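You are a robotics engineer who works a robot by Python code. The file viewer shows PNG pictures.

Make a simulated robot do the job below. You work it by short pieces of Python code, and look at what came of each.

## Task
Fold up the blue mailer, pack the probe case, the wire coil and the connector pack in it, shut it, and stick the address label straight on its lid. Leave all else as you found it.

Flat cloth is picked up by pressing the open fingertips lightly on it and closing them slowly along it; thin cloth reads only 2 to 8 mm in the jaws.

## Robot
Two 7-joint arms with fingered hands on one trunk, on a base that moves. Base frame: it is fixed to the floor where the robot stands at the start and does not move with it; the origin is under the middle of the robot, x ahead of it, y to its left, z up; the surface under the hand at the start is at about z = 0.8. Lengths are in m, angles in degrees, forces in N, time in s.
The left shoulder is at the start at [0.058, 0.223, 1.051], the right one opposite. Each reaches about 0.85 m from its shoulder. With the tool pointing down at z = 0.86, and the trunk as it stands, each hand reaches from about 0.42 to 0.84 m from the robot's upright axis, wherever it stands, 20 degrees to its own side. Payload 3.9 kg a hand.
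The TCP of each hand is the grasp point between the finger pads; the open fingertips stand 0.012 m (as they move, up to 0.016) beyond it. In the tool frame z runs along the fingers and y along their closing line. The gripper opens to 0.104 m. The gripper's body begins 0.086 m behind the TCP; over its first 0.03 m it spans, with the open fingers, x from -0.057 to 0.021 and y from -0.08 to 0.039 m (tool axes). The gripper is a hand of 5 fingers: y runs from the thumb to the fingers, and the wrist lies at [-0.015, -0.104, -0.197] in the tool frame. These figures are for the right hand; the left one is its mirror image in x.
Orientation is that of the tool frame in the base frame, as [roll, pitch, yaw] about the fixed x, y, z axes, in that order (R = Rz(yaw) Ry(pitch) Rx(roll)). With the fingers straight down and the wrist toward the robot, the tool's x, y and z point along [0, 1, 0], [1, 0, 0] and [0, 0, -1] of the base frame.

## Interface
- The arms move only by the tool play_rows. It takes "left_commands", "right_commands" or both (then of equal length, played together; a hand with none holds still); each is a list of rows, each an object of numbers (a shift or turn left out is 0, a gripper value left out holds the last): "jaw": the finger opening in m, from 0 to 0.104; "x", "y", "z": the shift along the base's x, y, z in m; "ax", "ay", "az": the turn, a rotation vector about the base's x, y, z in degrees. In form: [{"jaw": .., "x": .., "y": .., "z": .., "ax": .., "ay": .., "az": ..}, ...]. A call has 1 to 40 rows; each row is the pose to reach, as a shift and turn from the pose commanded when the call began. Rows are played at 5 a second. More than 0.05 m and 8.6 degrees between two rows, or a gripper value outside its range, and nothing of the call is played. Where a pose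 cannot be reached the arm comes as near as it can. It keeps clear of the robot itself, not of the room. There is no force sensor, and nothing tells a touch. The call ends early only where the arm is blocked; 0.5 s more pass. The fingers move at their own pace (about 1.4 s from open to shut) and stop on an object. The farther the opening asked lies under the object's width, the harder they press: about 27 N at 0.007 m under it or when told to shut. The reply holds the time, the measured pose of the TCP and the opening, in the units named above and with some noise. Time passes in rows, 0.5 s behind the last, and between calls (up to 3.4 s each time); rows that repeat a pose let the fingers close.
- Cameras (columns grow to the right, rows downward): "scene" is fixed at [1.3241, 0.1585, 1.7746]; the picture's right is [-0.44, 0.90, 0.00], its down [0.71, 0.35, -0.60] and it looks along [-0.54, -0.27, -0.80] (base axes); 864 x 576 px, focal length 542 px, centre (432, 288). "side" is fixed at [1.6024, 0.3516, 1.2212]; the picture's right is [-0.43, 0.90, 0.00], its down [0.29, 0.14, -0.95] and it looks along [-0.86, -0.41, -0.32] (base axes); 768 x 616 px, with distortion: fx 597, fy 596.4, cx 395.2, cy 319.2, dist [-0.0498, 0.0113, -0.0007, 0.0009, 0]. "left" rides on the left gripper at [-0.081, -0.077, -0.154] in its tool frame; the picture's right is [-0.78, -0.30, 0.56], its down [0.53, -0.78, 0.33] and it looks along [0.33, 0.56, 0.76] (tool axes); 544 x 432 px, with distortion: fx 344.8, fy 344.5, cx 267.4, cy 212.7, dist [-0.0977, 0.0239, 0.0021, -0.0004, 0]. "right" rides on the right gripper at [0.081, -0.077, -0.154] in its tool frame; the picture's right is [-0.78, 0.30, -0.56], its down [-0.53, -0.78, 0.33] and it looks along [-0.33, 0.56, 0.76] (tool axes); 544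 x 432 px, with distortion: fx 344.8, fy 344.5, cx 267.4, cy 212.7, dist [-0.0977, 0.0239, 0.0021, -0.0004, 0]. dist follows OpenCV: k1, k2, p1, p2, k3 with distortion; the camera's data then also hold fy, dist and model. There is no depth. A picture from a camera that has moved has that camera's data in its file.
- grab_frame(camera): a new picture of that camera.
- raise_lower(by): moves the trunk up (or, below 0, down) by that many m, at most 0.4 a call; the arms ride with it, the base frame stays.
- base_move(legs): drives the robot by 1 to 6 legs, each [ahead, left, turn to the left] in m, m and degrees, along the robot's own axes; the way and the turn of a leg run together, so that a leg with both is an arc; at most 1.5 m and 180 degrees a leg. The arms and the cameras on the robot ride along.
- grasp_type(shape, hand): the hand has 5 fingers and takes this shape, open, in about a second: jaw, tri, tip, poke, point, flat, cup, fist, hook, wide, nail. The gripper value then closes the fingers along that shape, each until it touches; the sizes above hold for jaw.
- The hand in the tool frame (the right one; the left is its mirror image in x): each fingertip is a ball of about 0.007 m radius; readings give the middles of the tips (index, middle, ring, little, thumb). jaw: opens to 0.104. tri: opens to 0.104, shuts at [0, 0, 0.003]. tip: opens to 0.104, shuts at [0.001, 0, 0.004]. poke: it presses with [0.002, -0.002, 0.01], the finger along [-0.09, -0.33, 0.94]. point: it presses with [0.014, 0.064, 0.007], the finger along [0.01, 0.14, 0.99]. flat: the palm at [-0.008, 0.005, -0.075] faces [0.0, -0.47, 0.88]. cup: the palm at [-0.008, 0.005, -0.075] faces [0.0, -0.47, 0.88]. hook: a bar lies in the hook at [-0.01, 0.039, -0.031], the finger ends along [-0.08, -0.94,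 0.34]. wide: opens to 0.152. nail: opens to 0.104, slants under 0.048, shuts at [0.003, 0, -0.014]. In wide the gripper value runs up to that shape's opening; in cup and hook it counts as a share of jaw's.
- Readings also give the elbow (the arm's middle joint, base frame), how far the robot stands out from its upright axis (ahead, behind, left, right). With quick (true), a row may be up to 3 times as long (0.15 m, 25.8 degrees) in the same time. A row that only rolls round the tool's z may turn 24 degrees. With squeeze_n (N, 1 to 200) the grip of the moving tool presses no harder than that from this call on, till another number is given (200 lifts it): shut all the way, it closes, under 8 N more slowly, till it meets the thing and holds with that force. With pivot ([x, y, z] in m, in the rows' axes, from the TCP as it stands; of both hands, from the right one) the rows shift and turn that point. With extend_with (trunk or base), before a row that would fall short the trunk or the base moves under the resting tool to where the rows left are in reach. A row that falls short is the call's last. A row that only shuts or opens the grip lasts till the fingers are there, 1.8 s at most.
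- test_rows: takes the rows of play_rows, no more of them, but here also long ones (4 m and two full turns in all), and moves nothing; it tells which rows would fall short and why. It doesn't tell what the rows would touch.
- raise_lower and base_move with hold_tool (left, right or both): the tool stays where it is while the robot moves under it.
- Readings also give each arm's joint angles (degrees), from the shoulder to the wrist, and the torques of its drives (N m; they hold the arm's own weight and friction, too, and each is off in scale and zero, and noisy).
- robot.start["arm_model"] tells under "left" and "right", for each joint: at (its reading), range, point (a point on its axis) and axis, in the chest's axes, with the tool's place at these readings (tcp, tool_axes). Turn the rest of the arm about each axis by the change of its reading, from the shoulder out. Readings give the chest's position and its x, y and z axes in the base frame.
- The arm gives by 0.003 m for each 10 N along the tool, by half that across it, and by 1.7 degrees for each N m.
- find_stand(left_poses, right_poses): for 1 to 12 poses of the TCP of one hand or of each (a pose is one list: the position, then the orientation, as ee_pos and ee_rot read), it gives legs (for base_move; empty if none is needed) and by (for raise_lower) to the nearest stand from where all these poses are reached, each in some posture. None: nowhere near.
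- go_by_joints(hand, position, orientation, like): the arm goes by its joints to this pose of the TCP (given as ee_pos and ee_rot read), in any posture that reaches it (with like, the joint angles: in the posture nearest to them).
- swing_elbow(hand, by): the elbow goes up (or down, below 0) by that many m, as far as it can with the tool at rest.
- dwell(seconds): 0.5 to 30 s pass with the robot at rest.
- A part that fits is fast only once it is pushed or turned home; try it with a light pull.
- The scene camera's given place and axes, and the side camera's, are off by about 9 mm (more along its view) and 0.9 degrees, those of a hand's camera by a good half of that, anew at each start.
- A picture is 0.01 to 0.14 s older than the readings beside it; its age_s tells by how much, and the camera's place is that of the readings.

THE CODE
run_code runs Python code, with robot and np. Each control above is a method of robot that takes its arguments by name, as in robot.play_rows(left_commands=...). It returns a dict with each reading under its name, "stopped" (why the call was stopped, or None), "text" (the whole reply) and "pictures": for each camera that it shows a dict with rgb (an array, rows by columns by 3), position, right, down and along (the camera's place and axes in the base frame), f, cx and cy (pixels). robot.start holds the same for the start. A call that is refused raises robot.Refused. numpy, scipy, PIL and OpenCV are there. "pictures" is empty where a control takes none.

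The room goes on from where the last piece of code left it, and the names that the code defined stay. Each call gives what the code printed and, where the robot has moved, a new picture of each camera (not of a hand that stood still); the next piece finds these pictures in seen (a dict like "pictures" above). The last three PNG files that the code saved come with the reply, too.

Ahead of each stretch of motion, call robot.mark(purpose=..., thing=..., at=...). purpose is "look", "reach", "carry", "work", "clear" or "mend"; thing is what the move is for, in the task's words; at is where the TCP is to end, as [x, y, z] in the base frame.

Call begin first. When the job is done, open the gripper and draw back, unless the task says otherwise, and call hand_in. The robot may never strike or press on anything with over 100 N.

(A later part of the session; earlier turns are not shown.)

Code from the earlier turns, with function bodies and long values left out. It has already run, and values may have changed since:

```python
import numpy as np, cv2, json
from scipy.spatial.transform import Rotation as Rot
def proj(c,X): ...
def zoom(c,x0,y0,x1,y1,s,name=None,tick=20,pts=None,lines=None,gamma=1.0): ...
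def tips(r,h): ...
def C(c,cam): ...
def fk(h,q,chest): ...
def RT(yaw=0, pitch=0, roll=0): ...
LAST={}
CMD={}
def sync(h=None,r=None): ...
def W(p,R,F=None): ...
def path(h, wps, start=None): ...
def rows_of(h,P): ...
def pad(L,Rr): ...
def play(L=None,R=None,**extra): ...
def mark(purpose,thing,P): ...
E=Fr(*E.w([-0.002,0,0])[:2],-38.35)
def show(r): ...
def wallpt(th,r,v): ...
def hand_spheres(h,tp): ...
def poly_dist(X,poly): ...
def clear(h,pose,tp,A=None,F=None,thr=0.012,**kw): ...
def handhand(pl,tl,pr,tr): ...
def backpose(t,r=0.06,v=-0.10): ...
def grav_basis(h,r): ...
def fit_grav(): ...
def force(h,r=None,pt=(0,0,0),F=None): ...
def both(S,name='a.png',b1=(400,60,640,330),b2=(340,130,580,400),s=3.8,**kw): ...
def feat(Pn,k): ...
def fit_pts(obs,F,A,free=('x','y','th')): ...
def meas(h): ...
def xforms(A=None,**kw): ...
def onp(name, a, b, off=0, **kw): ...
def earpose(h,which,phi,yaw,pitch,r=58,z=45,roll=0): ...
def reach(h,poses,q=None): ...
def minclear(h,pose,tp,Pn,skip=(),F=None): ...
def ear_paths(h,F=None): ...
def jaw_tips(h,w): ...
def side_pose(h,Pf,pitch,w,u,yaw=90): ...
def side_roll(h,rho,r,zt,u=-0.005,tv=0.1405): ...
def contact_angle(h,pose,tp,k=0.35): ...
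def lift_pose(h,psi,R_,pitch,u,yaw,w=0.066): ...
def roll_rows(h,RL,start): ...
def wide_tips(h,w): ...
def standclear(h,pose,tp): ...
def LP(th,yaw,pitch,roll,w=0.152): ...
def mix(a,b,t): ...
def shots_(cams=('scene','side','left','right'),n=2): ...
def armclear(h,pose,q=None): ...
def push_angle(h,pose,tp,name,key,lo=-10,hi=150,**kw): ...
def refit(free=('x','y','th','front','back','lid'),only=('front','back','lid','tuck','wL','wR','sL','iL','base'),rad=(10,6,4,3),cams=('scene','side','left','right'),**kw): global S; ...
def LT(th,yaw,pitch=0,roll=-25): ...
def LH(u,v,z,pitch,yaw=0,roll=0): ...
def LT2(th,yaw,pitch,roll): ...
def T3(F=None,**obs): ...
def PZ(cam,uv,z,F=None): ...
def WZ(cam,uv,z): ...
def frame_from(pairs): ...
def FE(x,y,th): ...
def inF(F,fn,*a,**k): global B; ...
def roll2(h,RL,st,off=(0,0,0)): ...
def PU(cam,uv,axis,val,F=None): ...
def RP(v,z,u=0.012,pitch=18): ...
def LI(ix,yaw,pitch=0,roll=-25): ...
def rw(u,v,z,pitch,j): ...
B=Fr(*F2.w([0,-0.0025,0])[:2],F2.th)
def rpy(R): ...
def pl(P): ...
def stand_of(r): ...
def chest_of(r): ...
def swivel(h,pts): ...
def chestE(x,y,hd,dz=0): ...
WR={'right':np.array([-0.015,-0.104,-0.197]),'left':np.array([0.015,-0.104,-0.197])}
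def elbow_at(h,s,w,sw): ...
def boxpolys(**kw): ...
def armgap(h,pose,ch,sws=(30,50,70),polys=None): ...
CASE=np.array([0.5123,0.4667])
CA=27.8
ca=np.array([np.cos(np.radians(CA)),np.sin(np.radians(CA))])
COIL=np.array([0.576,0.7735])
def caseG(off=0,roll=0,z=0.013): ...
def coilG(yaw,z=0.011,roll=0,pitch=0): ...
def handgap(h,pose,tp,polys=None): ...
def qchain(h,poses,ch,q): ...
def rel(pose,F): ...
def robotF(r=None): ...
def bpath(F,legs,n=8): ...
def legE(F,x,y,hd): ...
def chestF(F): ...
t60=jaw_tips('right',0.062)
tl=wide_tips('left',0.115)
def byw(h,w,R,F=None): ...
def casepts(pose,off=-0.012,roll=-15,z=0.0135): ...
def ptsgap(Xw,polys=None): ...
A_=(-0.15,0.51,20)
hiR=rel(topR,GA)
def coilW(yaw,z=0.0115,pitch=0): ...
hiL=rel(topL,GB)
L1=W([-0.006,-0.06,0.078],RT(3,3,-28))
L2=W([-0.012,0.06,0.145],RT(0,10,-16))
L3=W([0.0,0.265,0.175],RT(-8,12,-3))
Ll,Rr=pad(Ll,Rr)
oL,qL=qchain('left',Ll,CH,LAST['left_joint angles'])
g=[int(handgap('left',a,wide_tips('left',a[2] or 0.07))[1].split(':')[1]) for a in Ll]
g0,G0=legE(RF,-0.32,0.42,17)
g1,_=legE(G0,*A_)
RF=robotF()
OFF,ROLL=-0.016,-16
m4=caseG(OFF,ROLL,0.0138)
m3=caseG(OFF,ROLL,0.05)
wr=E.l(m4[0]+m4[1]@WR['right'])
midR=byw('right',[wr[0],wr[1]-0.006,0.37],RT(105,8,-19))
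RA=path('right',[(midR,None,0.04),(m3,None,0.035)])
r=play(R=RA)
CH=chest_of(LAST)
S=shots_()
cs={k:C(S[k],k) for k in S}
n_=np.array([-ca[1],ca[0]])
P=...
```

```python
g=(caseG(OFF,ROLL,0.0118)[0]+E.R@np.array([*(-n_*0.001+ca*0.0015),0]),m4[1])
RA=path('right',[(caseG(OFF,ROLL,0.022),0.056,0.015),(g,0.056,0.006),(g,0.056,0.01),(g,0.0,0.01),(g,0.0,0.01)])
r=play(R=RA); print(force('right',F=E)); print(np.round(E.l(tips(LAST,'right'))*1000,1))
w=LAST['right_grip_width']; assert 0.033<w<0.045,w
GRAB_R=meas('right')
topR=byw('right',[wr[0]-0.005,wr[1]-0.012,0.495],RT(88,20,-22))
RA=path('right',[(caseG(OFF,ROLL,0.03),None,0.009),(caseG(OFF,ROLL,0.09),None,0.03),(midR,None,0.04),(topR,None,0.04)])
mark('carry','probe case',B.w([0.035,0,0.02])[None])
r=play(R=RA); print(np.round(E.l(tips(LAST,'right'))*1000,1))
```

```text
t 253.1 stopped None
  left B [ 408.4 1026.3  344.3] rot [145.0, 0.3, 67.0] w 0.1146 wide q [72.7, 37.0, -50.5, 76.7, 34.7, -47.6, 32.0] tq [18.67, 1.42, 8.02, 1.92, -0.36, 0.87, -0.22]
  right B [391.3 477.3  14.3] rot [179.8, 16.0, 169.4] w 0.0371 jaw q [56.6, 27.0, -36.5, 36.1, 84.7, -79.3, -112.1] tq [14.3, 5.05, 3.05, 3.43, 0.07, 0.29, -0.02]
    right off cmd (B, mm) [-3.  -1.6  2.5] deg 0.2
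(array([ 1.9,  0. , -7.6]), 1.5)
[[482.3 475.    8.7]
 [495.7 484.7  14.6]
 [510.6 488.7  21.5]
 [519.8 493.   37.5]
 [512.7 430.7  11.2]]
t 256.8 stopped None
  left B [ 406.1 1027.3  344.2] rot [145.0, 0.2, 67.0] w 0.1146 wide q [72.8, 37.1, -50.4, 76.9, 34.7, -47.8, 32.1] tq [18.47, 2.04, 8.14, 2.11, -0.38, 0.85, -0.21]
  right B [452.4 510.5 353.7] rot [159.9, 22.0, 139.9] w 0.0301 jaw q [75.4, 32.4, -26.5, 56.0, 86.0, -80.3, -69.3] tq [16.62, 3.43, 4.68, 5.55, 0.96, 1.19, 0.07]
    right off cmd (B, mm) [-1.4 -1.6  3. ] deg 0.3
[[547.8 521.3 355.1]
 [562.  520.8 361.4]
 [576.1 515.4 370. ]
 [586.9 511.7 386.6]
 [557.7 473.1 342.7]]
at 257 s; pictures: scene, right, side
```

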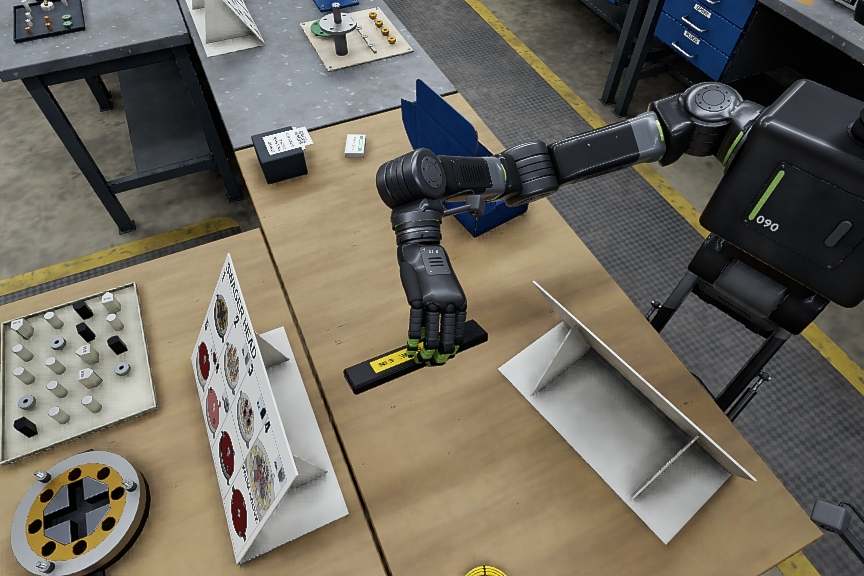

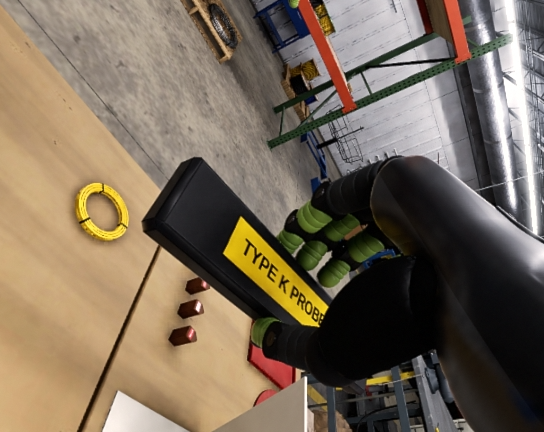

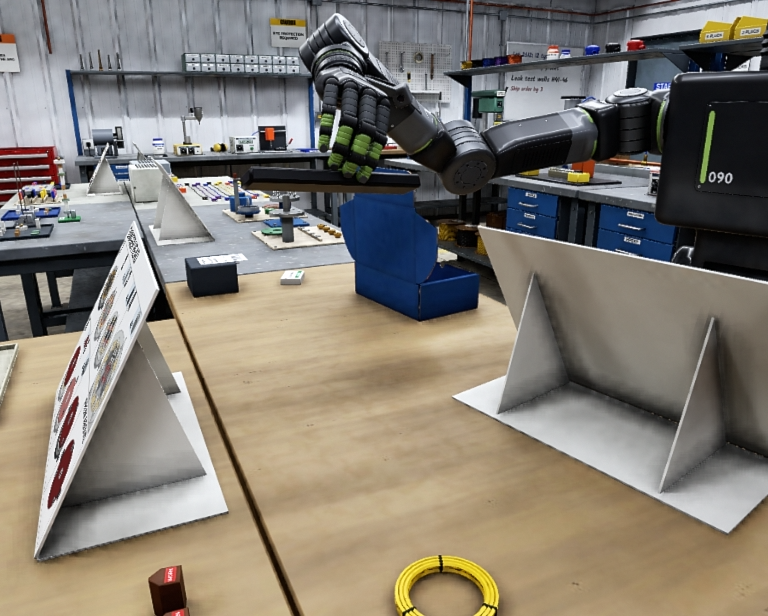

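```python
S=shots_(n=4); cs={k:C(S[k],k) for k in S}
print(LAST['right_fingertips'])
zoom(S['right'],120,130,400,400,5,'a.png',gamma=0.5)
zoom(S['side'],235,110,435,210,7,'b.png',gamma=0.5,tick=10)
zoom(S['scene'],335,300,500,400,8,'c.png',gamma=0.5,tick=10);
```

```text
[[0.005, 0.0226, 0.0045], [-0.0105, 0.0227, 0.004], [-0.027, 0.019, -0.0002], [-0.0433, 0.0197, -0.012], [-0.0009, -0.0278, 0.0028]]
at 257 s; pictures: a.png, b.png, c.png
```

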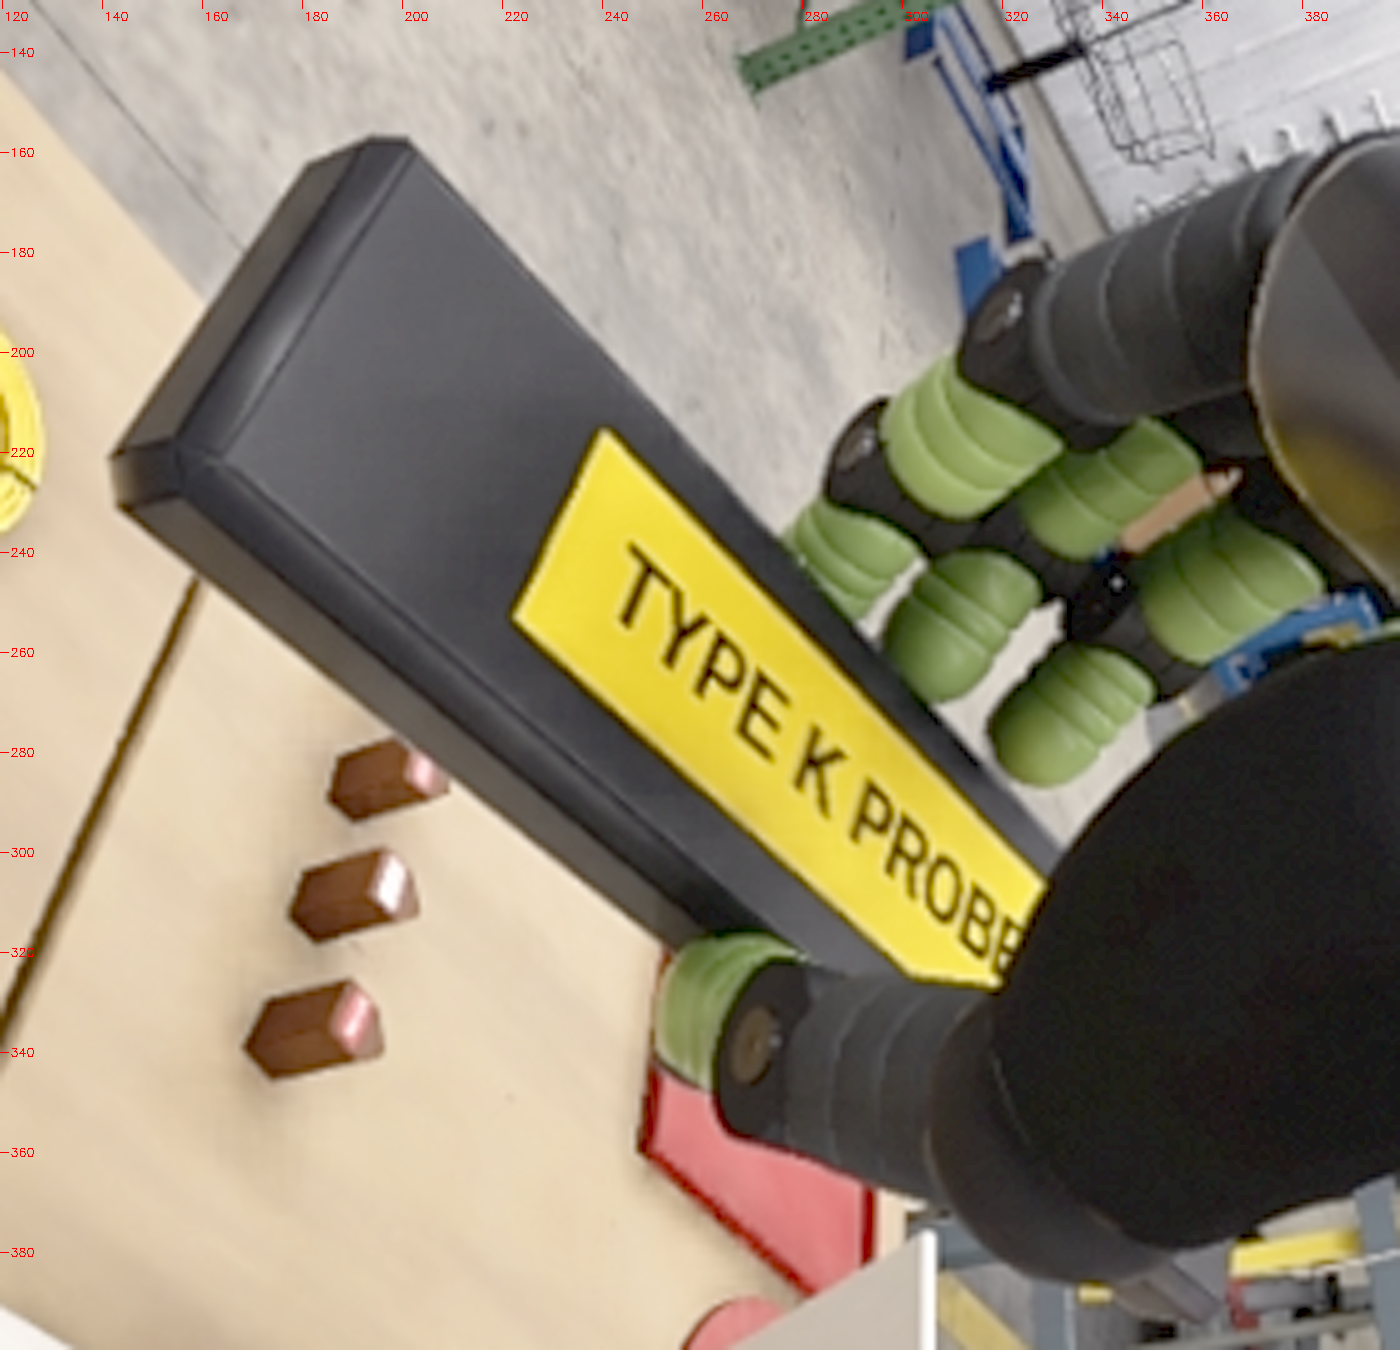

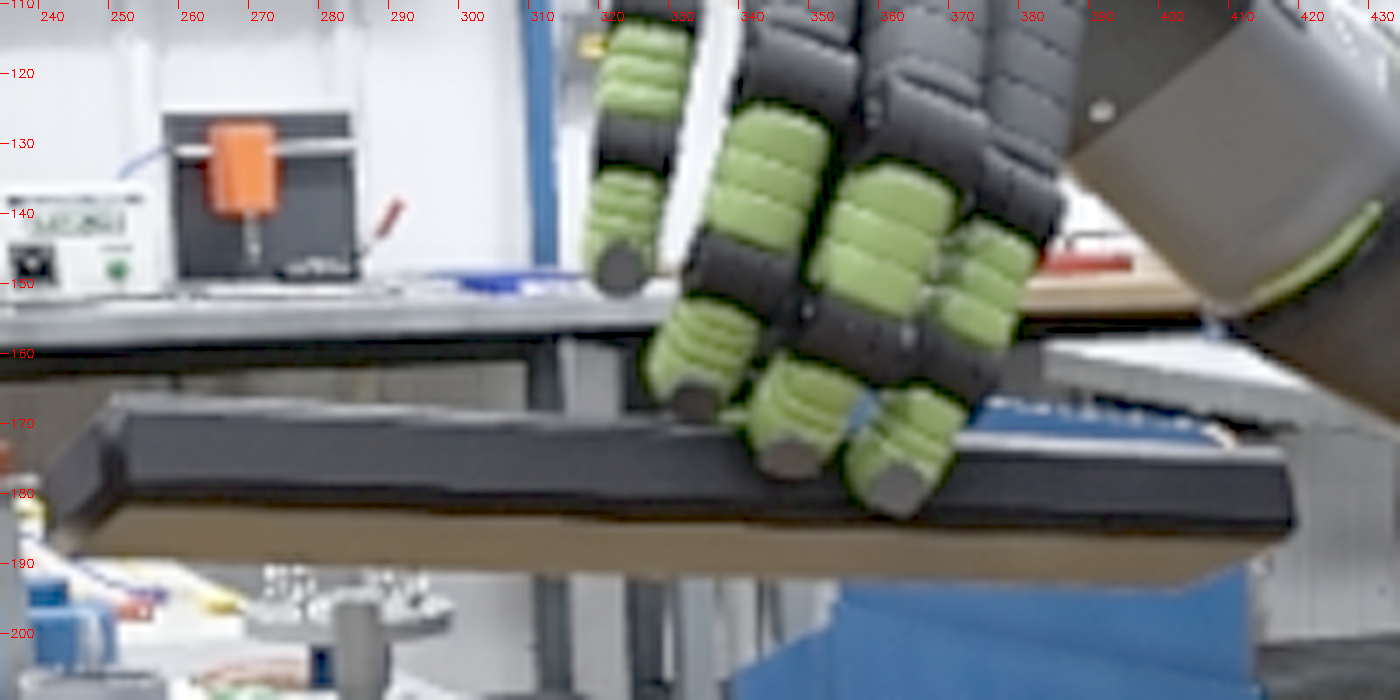

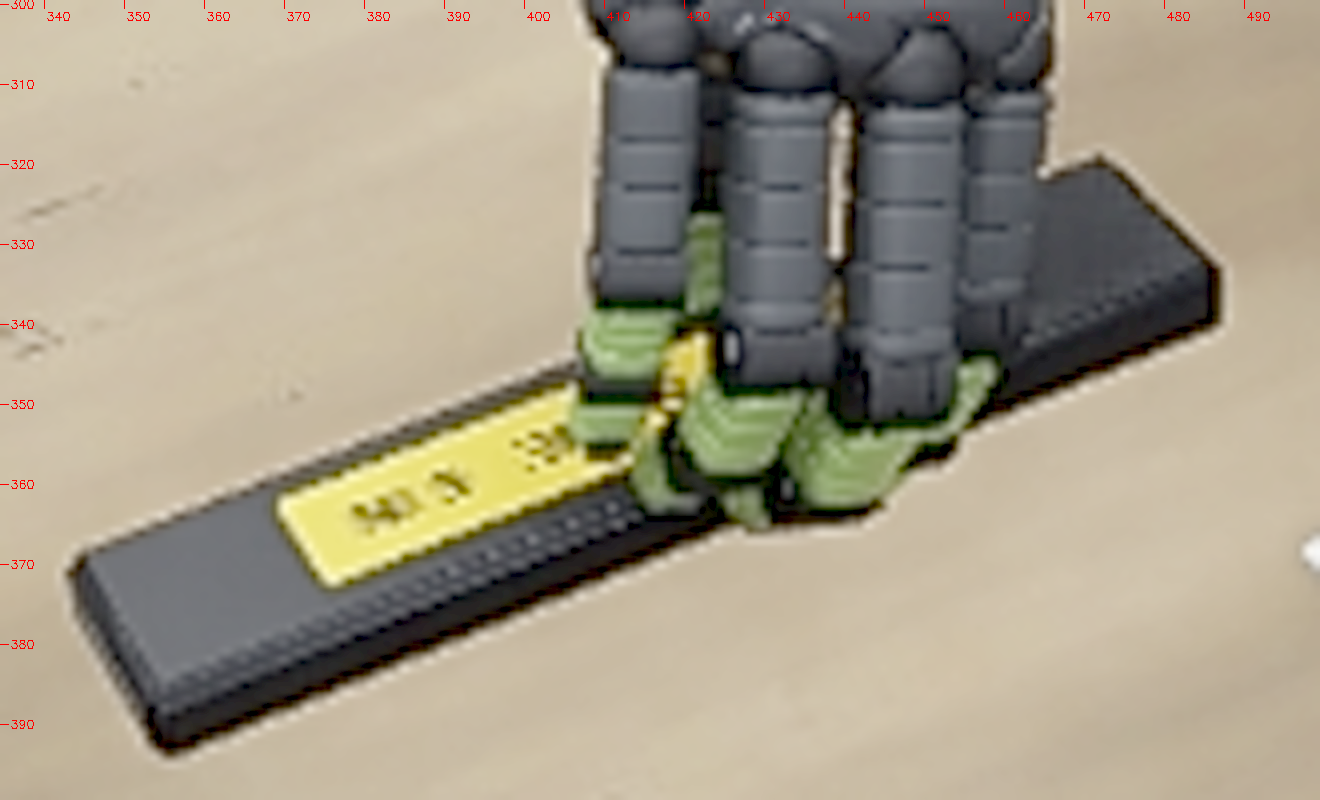

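```python
from scipy.optimize import least_squares
# case frame: x along its length toward the index side (near end), y toward the fingers, z down (as the tool), origin mid-body
LA,LB=0.0655,0.0119
def casefit(obs,x0=None):
    P=meas('right')
    def f(x):
        R=Rot.from_rotvec(x[3:]).as_matrix(); o=[]
        for cam,pt,uv in obs: o+=list(proj(cs[cam],P[0]+P[1]@(x[:3]+R@np.array(pt)))-np.array(uv))
        return o
    s=least_squares(f,x0 if x0 is not None else np.r_[-0.016,0,0.005,0,np.radians(-16),0]); return s.x,np.round(s.fun,1)
obs=[('right',(LA,LB,-0.008),(240,214.5)),('right',(LA,-LB,-0.008),(221.5,253)),('scene',(-LA,-LB,-0.008),(368.7,361.7)),('scene',(-LA,LB,-0.008),(375.3,373.3)),
     ('side',(-0.097,0.0185,0.008),(250.5,181.7)),('side',(0.097,0.0185,0.008),(419,185.7)),('side',(-0.097,-0.0185,0.008),(241.5,188.5)),('side',(0.097,-0.0185,0.008),(403,193.5)),
     ('right',(0.096,-0.0175,-0.008),(160,221)),('right',(0.096,0.0175,-0.008),(201,159))]
x,res=casefit(obs); print(np.round(x[:3]*1000,1),np.round(np.degrees(x[3:]),1),res)
CT=(x[:3],Rot.from_rotvec(x[3:]).as_matrix())
g=GRAB_R; print('at grasp',np.round((E.w([*CASE,0.008])-g[0])@g[1]*1000,1),np.round(np.degrees(Rot.from_matrix(g[1].T@E.R@RT(CA+90)).as_rotvec()),1))
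print(np.round((np.array(LAST['right_fingertips'])-CT[0])@CT[1]*1000,1))
REF_R=S['right']['rgb'].copy()
```

```text
[-12.5  -3.3  10.6] [-0.1 17.4  1.8] [-1.  -1.6 -2.2  0.8 -1.3 -0.6 -1.  -1.5  2.5 -1.  -0.3  1.3  2.3  0.8
  0.2  0.7  3.2  0.1  0.7  1.2]
at grasp [-15.5   1.5  11. ] [ 0.2 16.  -0. ]
[[ 19.3  25.4  -0.4]
 [  4.7  25.9  -5.5]
 [ -9.9  22.8 -14.5]
 [-21.9  23.9 -30.6]
 [ 12.7 -24.8  -4.1]]
at 257 s; pictures: none, as the robot has not moved
```

```python
print(LAST['stands out'])
c=chest_of(LAST); CHL=(RF.l(c[0]),RF.R.T@c[1])
res=set()
for x in (0.45,0.52,0.58,0.64):
  for y in np.arange(0.8,1.75,0.08):
    r=robot.find_stand(left_poses=[pl(W([x,y,0.02],RT(0),E))])
    if r.get('legs') is not None:
        s=stand_of(r); res.add((float(s[0][1]),float(s[0][0]),float(s[1])))
for s in sorted(res): print(s, round(np.hypot(s[1]-0.05,s[0]-0.87),3))
```

```text
[0.792, 0.351, 0.487, 0.466]
(0.514, -0.158, 5.5) 0.412
(0.54, -0.088, -39.6) 0.358
(0.54, -0.088, -9.5) 0.358
(0.54, -0.088, 5.5) 0.358
(0.54, -0.088, 20.5) 0.358
(0.61, -0.114, -39.6) 0.307
(0.61, -0.114, -9.5) 0.307
(0.61, -0.114, 5.5) 0.307
(0.962, -0.245, 5.5) 0.309
(1.189, 0.151, -9.5) 0.335
(1.189, 0.151, 5.5) 0.335
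(1.189, 0.151, 20.5) 0.335
(1.207, -0.016, 20.5) 0.343
(1.216, 0.221, 20.5) 0.386
at 257 s; pictures: scene, side
```

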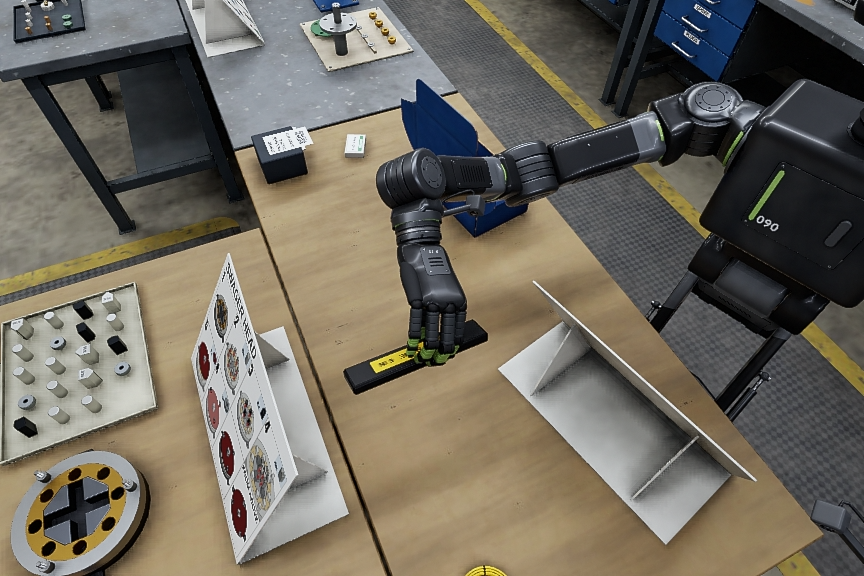

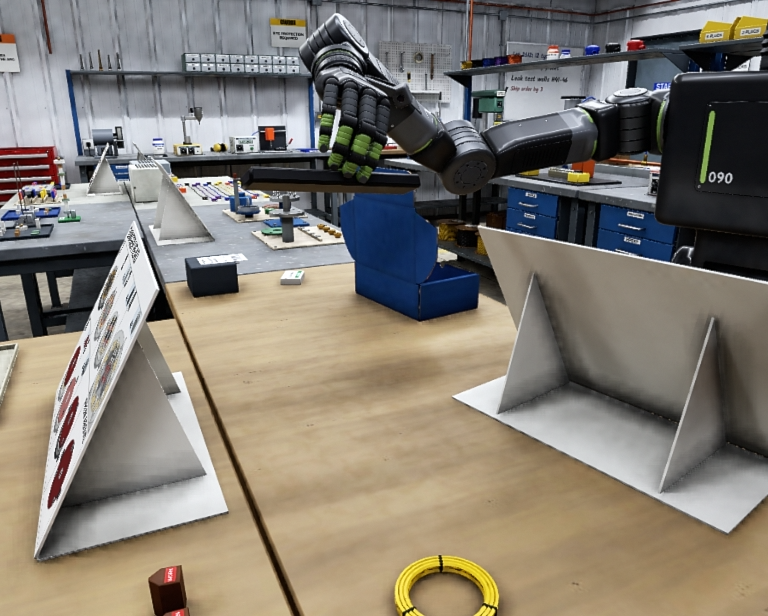

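```python
hiR=rel(CMD['right'],RF); hl=CMD['left']
def caseP(pose): 
    P=np.array([[a,b,c] for a in np.linspace(-0.098,0.098,9) for b in(-0.0195,0.0195) for c in(-0.008,0.008)])
    return pose[0]+(CT[0]+P@CT[1].T)@pose[1].T
for B_ in[(-0.15,0.60,-20),(-0.175,0.625,-27)]:
    g1,GB=legE(RF,*B_); print(B_,g1)
    for G in bpath(RF,[g1],4):
        print(' ',np.round(E.l(G.o)[:2],2),armgap('left',hl,chestF(G),sws=(40,60,80)),handgap('right',W(*hiR,G),t60),armgap('right',W(*hiR,G),chestF(G)),ptsgap(caseP(W(*hiR,G))))
    for yaw in(-20,-35,-50):
        print('  yaw',yaw,[armgap('left',coilW(yaw,z),chestF(GB),sws=(sw,))[:2] for z in(0.1,0.012) for sw in(40,60,80)],handgap('left',coilW(yaw,0.1),tl))
```

```text
(-0.15, 0.6, -20) [0.008423993088037112, 0.0877974023508518, -40.45]
  [-0.16  0.54] (483, 167, 744, 211) ['cam:195', 'cam:283'] (592, 177, 119, 299) [152, 366, 323]
  [-0.16  0.56] (435, 170, 743, 192) ['ix:218', 'cam:207'] (592, 236, 121, 299) [150, 286, 323]
  [-0.16  0.58] (387, 172, 737, 177) ['ix:231', 'cam:147'] (592, 293, 108, 299) [176, 210, 323]
  [-0.15  0.6 ] (340, 173, 725, 165) ['ix:270', 'th:118'] (592, 346, 120, 299) [226, 131, 323]
  yaw -20 [(556, 43), (556, 74), (556, 98), (579, 30), (579, 55), (579, 68)] ['cam:192', 'cam:617']
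  yaw -35 [(572, 42), (572, 72), (572, 99), (595, 26), (595, 47), (595, 61)] ['cam:190', 'cam:642']
  yaw -50 [(594, 32), (594, 61), (594, 85), (616, 8), (616, 24), (616, 37)] ['cam:196', 'cam:672']
(-0.175, 0.625, -27) [-0.02408429660410624, 0.11306306151396178, -47.449999999999996]
  [-0.17  0.54] (483, 168, 750, 210) ['cam:198', 'cam:265'] (592, 192, 121, 299) [142, 347, 323]
  [-0.18  0.57] (433, 171, 752, 191) ['ixT:205', 'cam:181'] (592, 262, 120, 299) [143, 249, 323]
  [-0.18  0.6 ] (383, 173, 747, 176) ['ix:234', 'cam:137'] (592, 334, 121, 299) [190, 161, 323]
  [-0.18  0.63] (334, 174, 736, 164) ['ix:293', 'thT:38'] (592, 398, 160, 308) [263, 57, 323]
  yaw -20 [(555, 50), (555, 81), (555, 103), (578, 37), (578, 62), (578, 76)] ['cam:192', 'cam:617']
  yaw -35 [(570, 49), (570, 79), (570, 106), (593, 34), (593, 55), (593, 69)] ['cam:190', 'cam:642']
  yaw -50 [(592, 40), (592, 69), (592, 93), (614, 18), (614, 33), (614, 46)] ['cam:196', 'cam:672']
at 257 s; pictures: none, as the robot has not moved
```

```python
B_=(-0.16,0.61,-22); g1,GB=legE(RF,*B_)
mark('reach','wire coil',coilW(-18))
r=robot.base_move(legs=[g1],hold_tool='left'); show(r); print(r['stopped'])
sync(); RF=robotF(); print(np.round(E.l(RF.o),4),RF.th-E.th); CH=chest_of(LAST); print(RF.l(CH[0]))
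for h in('left','right'): print(h,swivel(h,fk(h,LAST[h+'_joint angles'],CH)[2]),np.round(E.l(np.array(LAST[h+'_elbow'])),3))
print(LAST['right_fingertips'])
c3=coilW(-18,0.055); c2=byw('left',[0.445,0.86,0.40],RT(-8,14))
LB=path('left',[(c2,None,0.04),(c3,None,0.035),(coilW(-18),None,0.03)])
o,qB=qchain('left',LB,CH,LAST['left_joint angles'])
for b,x in zip(LB,o): print(np.round(E.l(b[0]),3),handgap('left',b,tl),[armgap('left',b,CH,sws=(sw,))[1] for sw in(40,60,80)],x)
```

```text
t 263.4 stopped None
  left B [ 406.  1028.5  343.4] rot [145.1, 0.4, 67.0] w 0.1146 wide q [47.6, 112.5, -50.9, 121.9, 27.4, -50.0, 88.1] tq [3.71, 9.3, 8.71, -2.13, -0.93, -0.1, -0.18]
  right B [203.8 166.5 353.9] rot [159.9, 22.1, 97.5] w 0.0295 jaw q [75.8, 32.0, -26.6, 55.1, 85.9, -80.3, -69.6] tq [17.04, 2.41, 4.92, 5.38, 0.93, 1.16, 0.08]
None
[-0.16    0.6103  0.    ] -21.75
[-0.02450743  0.00071133  0.4089    ]
left (np.float64(102.99987917838887), np.float64(0.3416123787032191), np.float64(0.26471080542851694)) [-0.015  1.126  0.497]
right (np.float64(34.81375465496151), np.float64(0.5770839985928431), np.float64(0.1276704456722284)) [-0.037  0.141  0.354]
[[0.005, 0.0226, 0.0045], [-0.0105, 0.0227, 0.004], [-0.027, 0.019, -0.0002], [-0.0433, 0.0197, -0.012], [-0.0009, -0.0278, 0.0028]]
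[0.458 0.979 0.328] ['cam:168', 'cam:745'] [159, 178, 178] (0, 25, 98)
[0.48  0.953 0.312] ['cam:170', 'cam:729'] [144, 168, 172] (0, 29, 92)
[0.502 0.928 0.297] ['wrist:171', 'cam:713'] [131, 159, 171] (0, 35, 83)
[0.524 0.902 0.281] ['wrist:175', 'cam:699'] [119, 150, 170] (0, 40, 75)
[0.546 0.876 0.265] ['wrist:184', 'cam:686'] [108, 142, 166] (0, 47, 69)
[0.568 0.85  0.25 ] ['wrist:197', 'cam:674'] [97, 134, 161] (0, 52, 65)
[0.59  0.824 0.234] ['wrist:216', 'cam:664'] [86, 124, 154] (0, 53, 62)
[0.588 0.816 0.204] ['cam:207', 'cam:653'] [77, 113, 142] (0, 54, 63)
[0.585 0.807 0.174] ['cam:199', 'cam:643'] [69, 103, 129] (0, 56, 64)
[0.583 0.799 0.145] ['cam:194', 'cam:634'] [63, 92, 117] (0, 57, 65)
[0.581 0.79  0.115] ['cam:192', 'cam:626'] [57, 82, 106] (0, 59, 65)
[0.578 0.782 0.085] ['cam:193', 'cam:618'] [49, 73, 93] (0, 61, 66)
[0.576 0.774 0.055] ['cam:198', 'cam:612'] [37, 63, 81] (0, 59, 66)
[0.576 0.774 0.033] ['cam:203', 'cam:612'] [33, 59, 74] (0, 57, 66)
[0.576 0.774 0.011] ['cam:210', 'cam:612'] [29, 52, 65] (0, 54, 66)
at 263 s; pictures: scene, right, side
```

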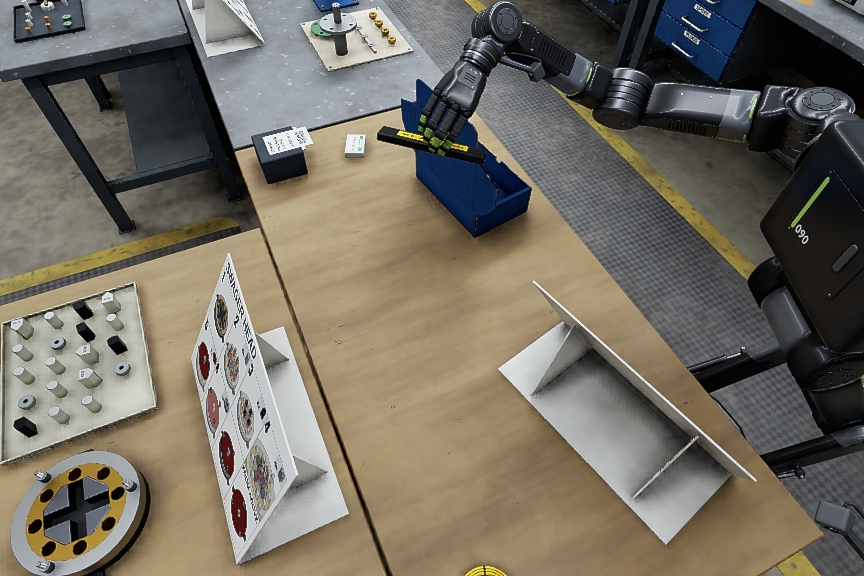

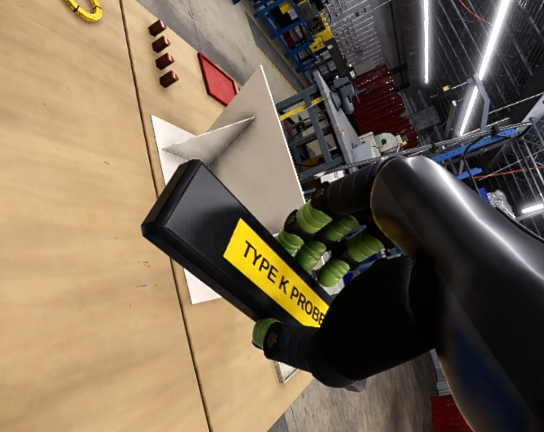

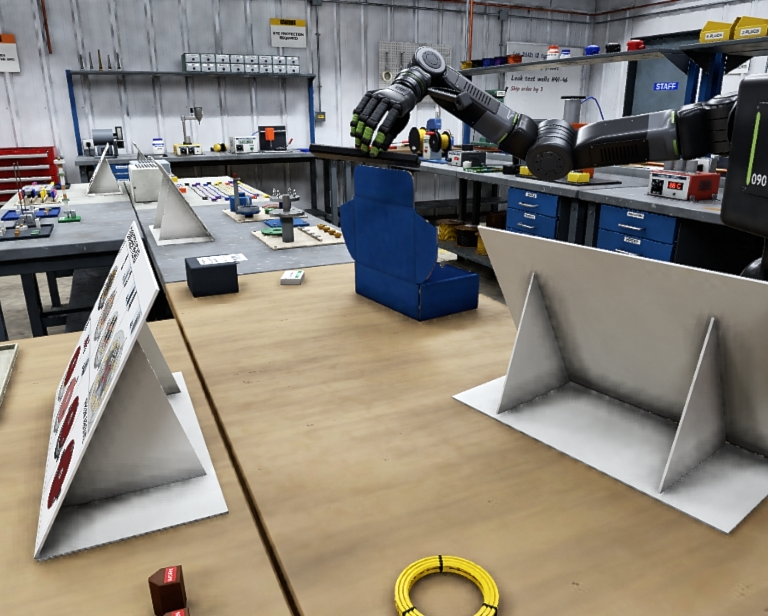

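```python
c3=coilW(-18,0.05)
LB=path('left',[(c2,None,0.04),(c3,None,0.035)])
Rr=path('right',[((CMD['right'][0]+[0,0,0.04],CMD['right'][1]),None,0.01)])
r=play(L=LB,R=Rr); CH=chest_of(LAST)
print(RF.l(CH[0]),swivel('left',fk('left',LAST['left_joint angles'],CH)[2]),np.round(E.l(np.array(LAST['left_elbow'])),3))
S=shots_(); cs={k:C(S[k],k) for k in S}
def ring(c,r,z): return E.w(np.array([[c[0]+r*np.cos(t),c[1]+r*np.sin(t),z] for t in np.linspace(0,2*np.pi,49)]))
zoom(S['left'],100,100,544,432,3.2,'a.png',lines=[proj(cs['left'],ring(COIL,r_,z)) for r_,z in[(0.047,0.010),(0.0335,0.010)]],pts=proj(cs['left'],tips(LAST,'left')),gamma=0.8);
print(np.round(E.l(tips(LAST,'left'))*1000,1))
```

```text
t 267.1 stopped None
  left B [512.4 777.1  50.2] rot [180.0, 0.0, 33.7] w 0.1146 wide q [52.3, 44.8, -46.2, 60.8, 52.8, -52.1, 12.5] tq [16.25, 6.6, 7.22, 3.2, -0.18, 0.57, -0.16]
  right B [204.5 163.7 394.3] rot [159.9, 22.0, 97.5] w 0.0297 jaw q [81.6, 31.0, -26.9, 51.9, 85.1, -83.3, -68.3] tq [17.08, 1.57, 4.58, 5.18, 0.91, 1.23, 0.04]
    left off cmd (B, mm) [-0.7 -2.8  0.2] deg 0.0
    right off cmd (B, mm) [ 0.7 -2.7  0.4] deg 0.1
[-2.23748439e-02  4.07874811e-04  4.08400000e-01] (np.float64(63.82920079446654), np.float64(0.5638124422722229), np.float64(0.14184308927878708)) [0.201 0.947 0.268]
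[[635.  745.   49.7]
 [641.2 761.5  49. ]
 [646.3 776.3  53.3]
 [647.8 792.9  73.2]
 [514.  790.8  51.7]]
at 267 s; pictures: scene, right, left, side, a.png
```

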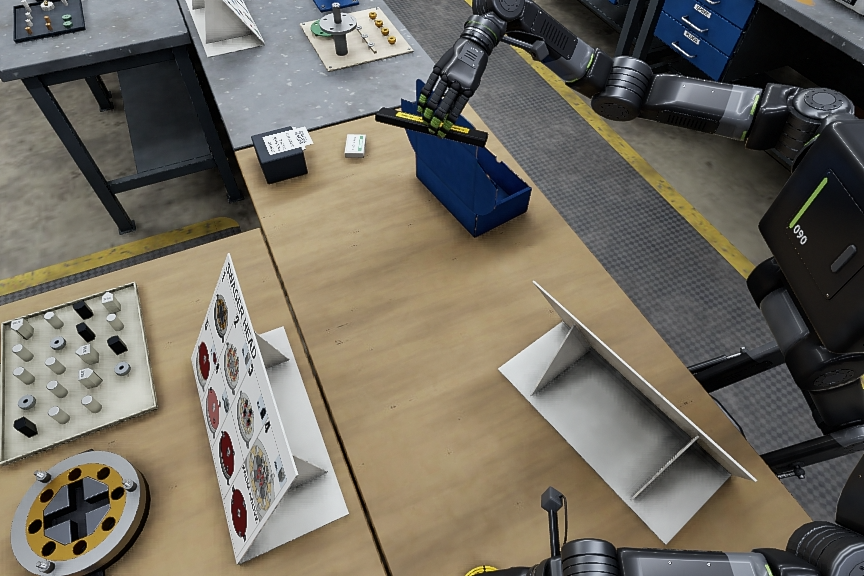

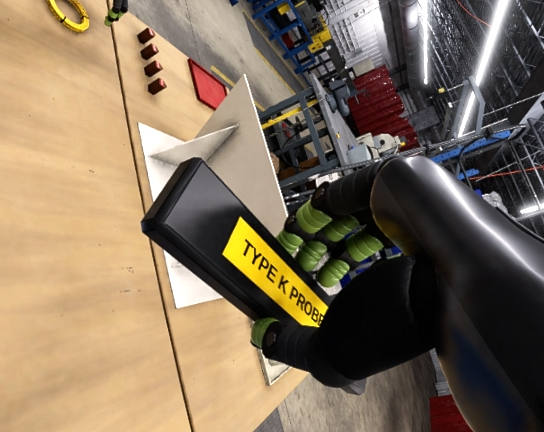

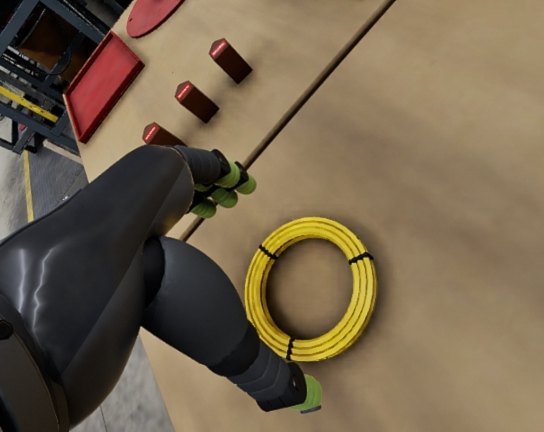

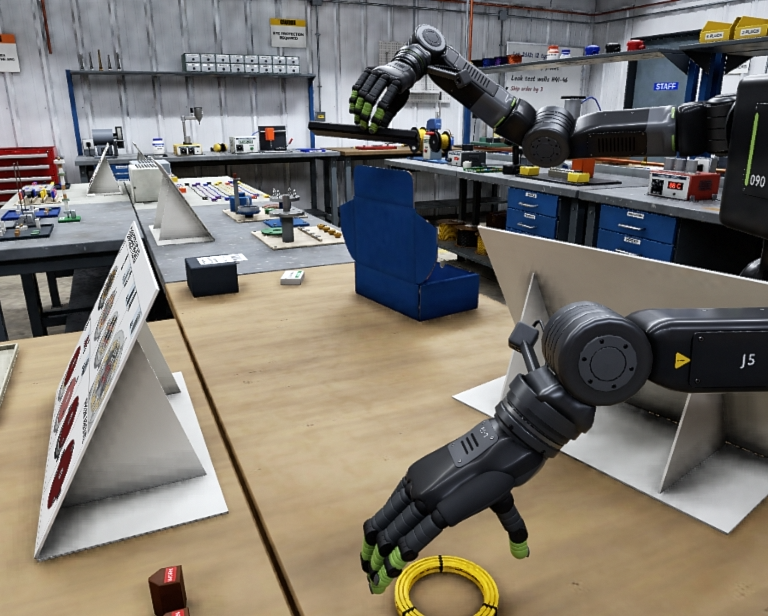

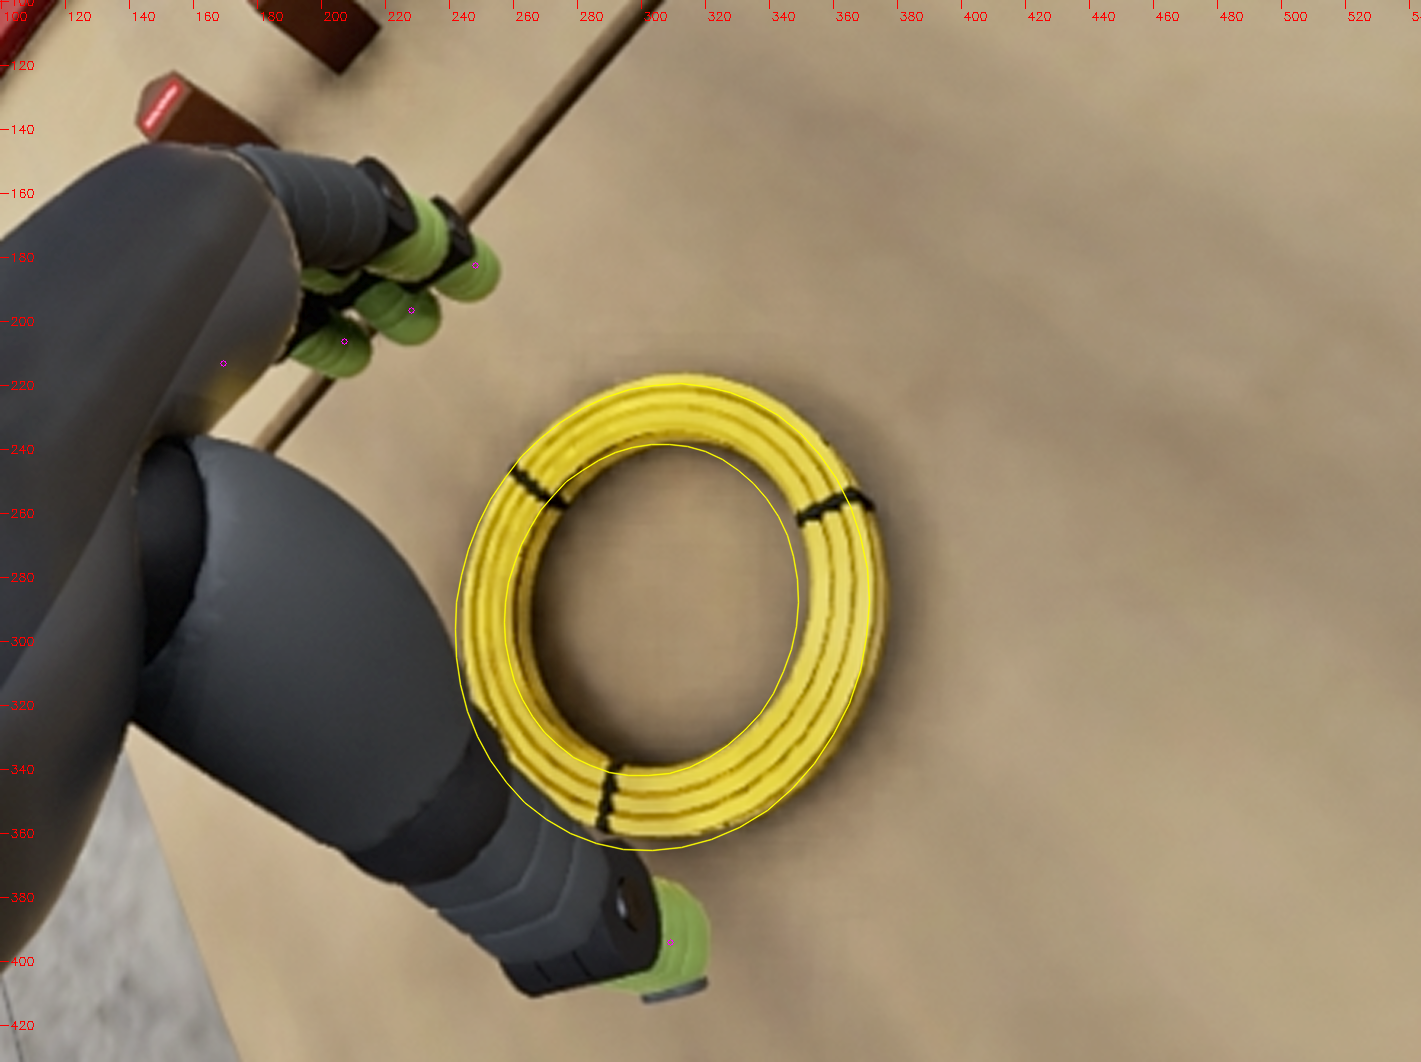

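```python
COIL=COIL+np.array([0.0015,0.0005])
g=coilW(-18,0.0113)
LB=path('left',[(coilW(-18,0.02),0.108,0.016),(g,0.108,0.005),(g,0.108,0.01),(g,0.0,0.01),(g,0.0,0.01)])
r=play(L=LB,squeeze_n=14); print(force('left',F=E)); print(np.round(E.l(tips(LAST,'left'))*1000,1))
w=LAST['left_grip_width']; assert 0.08<w<0.1,w
GRAB_L=meas('left')
mark('carry','wire coil',B.w([-0.024,0.04,0.015])[None])
LB=path('left',[(coilW(-18,0.025),None,0.007),(coilW(-18,0.07),None,0.02)])
r=play(L=LB); print(LAST['left_fingertips'])
S=shots_(); cs={k:C(S[k],k) for k in S}
zoom(S['left'],150,130,430,432,4,'a.png',gamma=0.8); zoom(S['side'],340,440,560,616,5,'b.png',gamma=0.8);
```

```text
t 269.5 stopped None
  left B [514.  778.9  12.5] rot [180.0, 0.0, 33.7] w 0.0872 wide q [50.5, 41.9, -46.2, 54.8, 53.0, -47.1, 9.4] tq [16.54, 6.33, 6.74, 2.61, -0.04, 0.67, -0.24]
  right B [204.4 163.9 394.4] rot [159.9, 22.0, 97.5] w 0.0297 jaw q [81.6, 31.0, -26.9, 51.9, 85.1, -83.2, -68.2] tq [16.95, 2.05, 4.49, 5.19, 0.88, 1.23, 0.07]
    left off cmd (B, mm) [-0.6 -1.2  1.2] deg 0.1
(array([ 0.2, -0.1, -0.6]), 1.0)
[[628.5 749.5   9.1]
 [632.2 766.2   8.4]
 [632.7 783.3  12.7]
 [640.4 798.5  28.6]
 [532.4 786.6   9.3]]
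t 271.0 stopped None
  left B [514.8 778.1  73. ] rot [180.0, 0.0, 33.7] w 0.0864 wide q [54.3, 45.8, -46.7, 61.8, 53.8, -54.2, 12.5] tq [16.72, 6.27, 7.68, 2.61, -0.01, 0.69, -0.23]
  right B [204.5 163.8 394.3] rot [159.9, 22.0, 97.5] w 0.0297 jaw q [81.3, 31.0, -26.9, 52.0, 85.1, -83.1, -68.4] tq [16.99, 1.28, 4.33, 4.86, 0.87, 1.2, 0.04]
    left off cmd (B, mm) [ 0.2 -2.   3. ] deg 0.1
[[-0.0055, 0.0555, 0.0037], [0.0105, 0.0528, 0.0044], [0.0272, 0.0496, 0.0002], [0.0427, 0.0499, -0.0152], [-0.0005, -0.0467, 0.0032]]
at 271 s; pictures: scene, left, side, a.png, b.png
```

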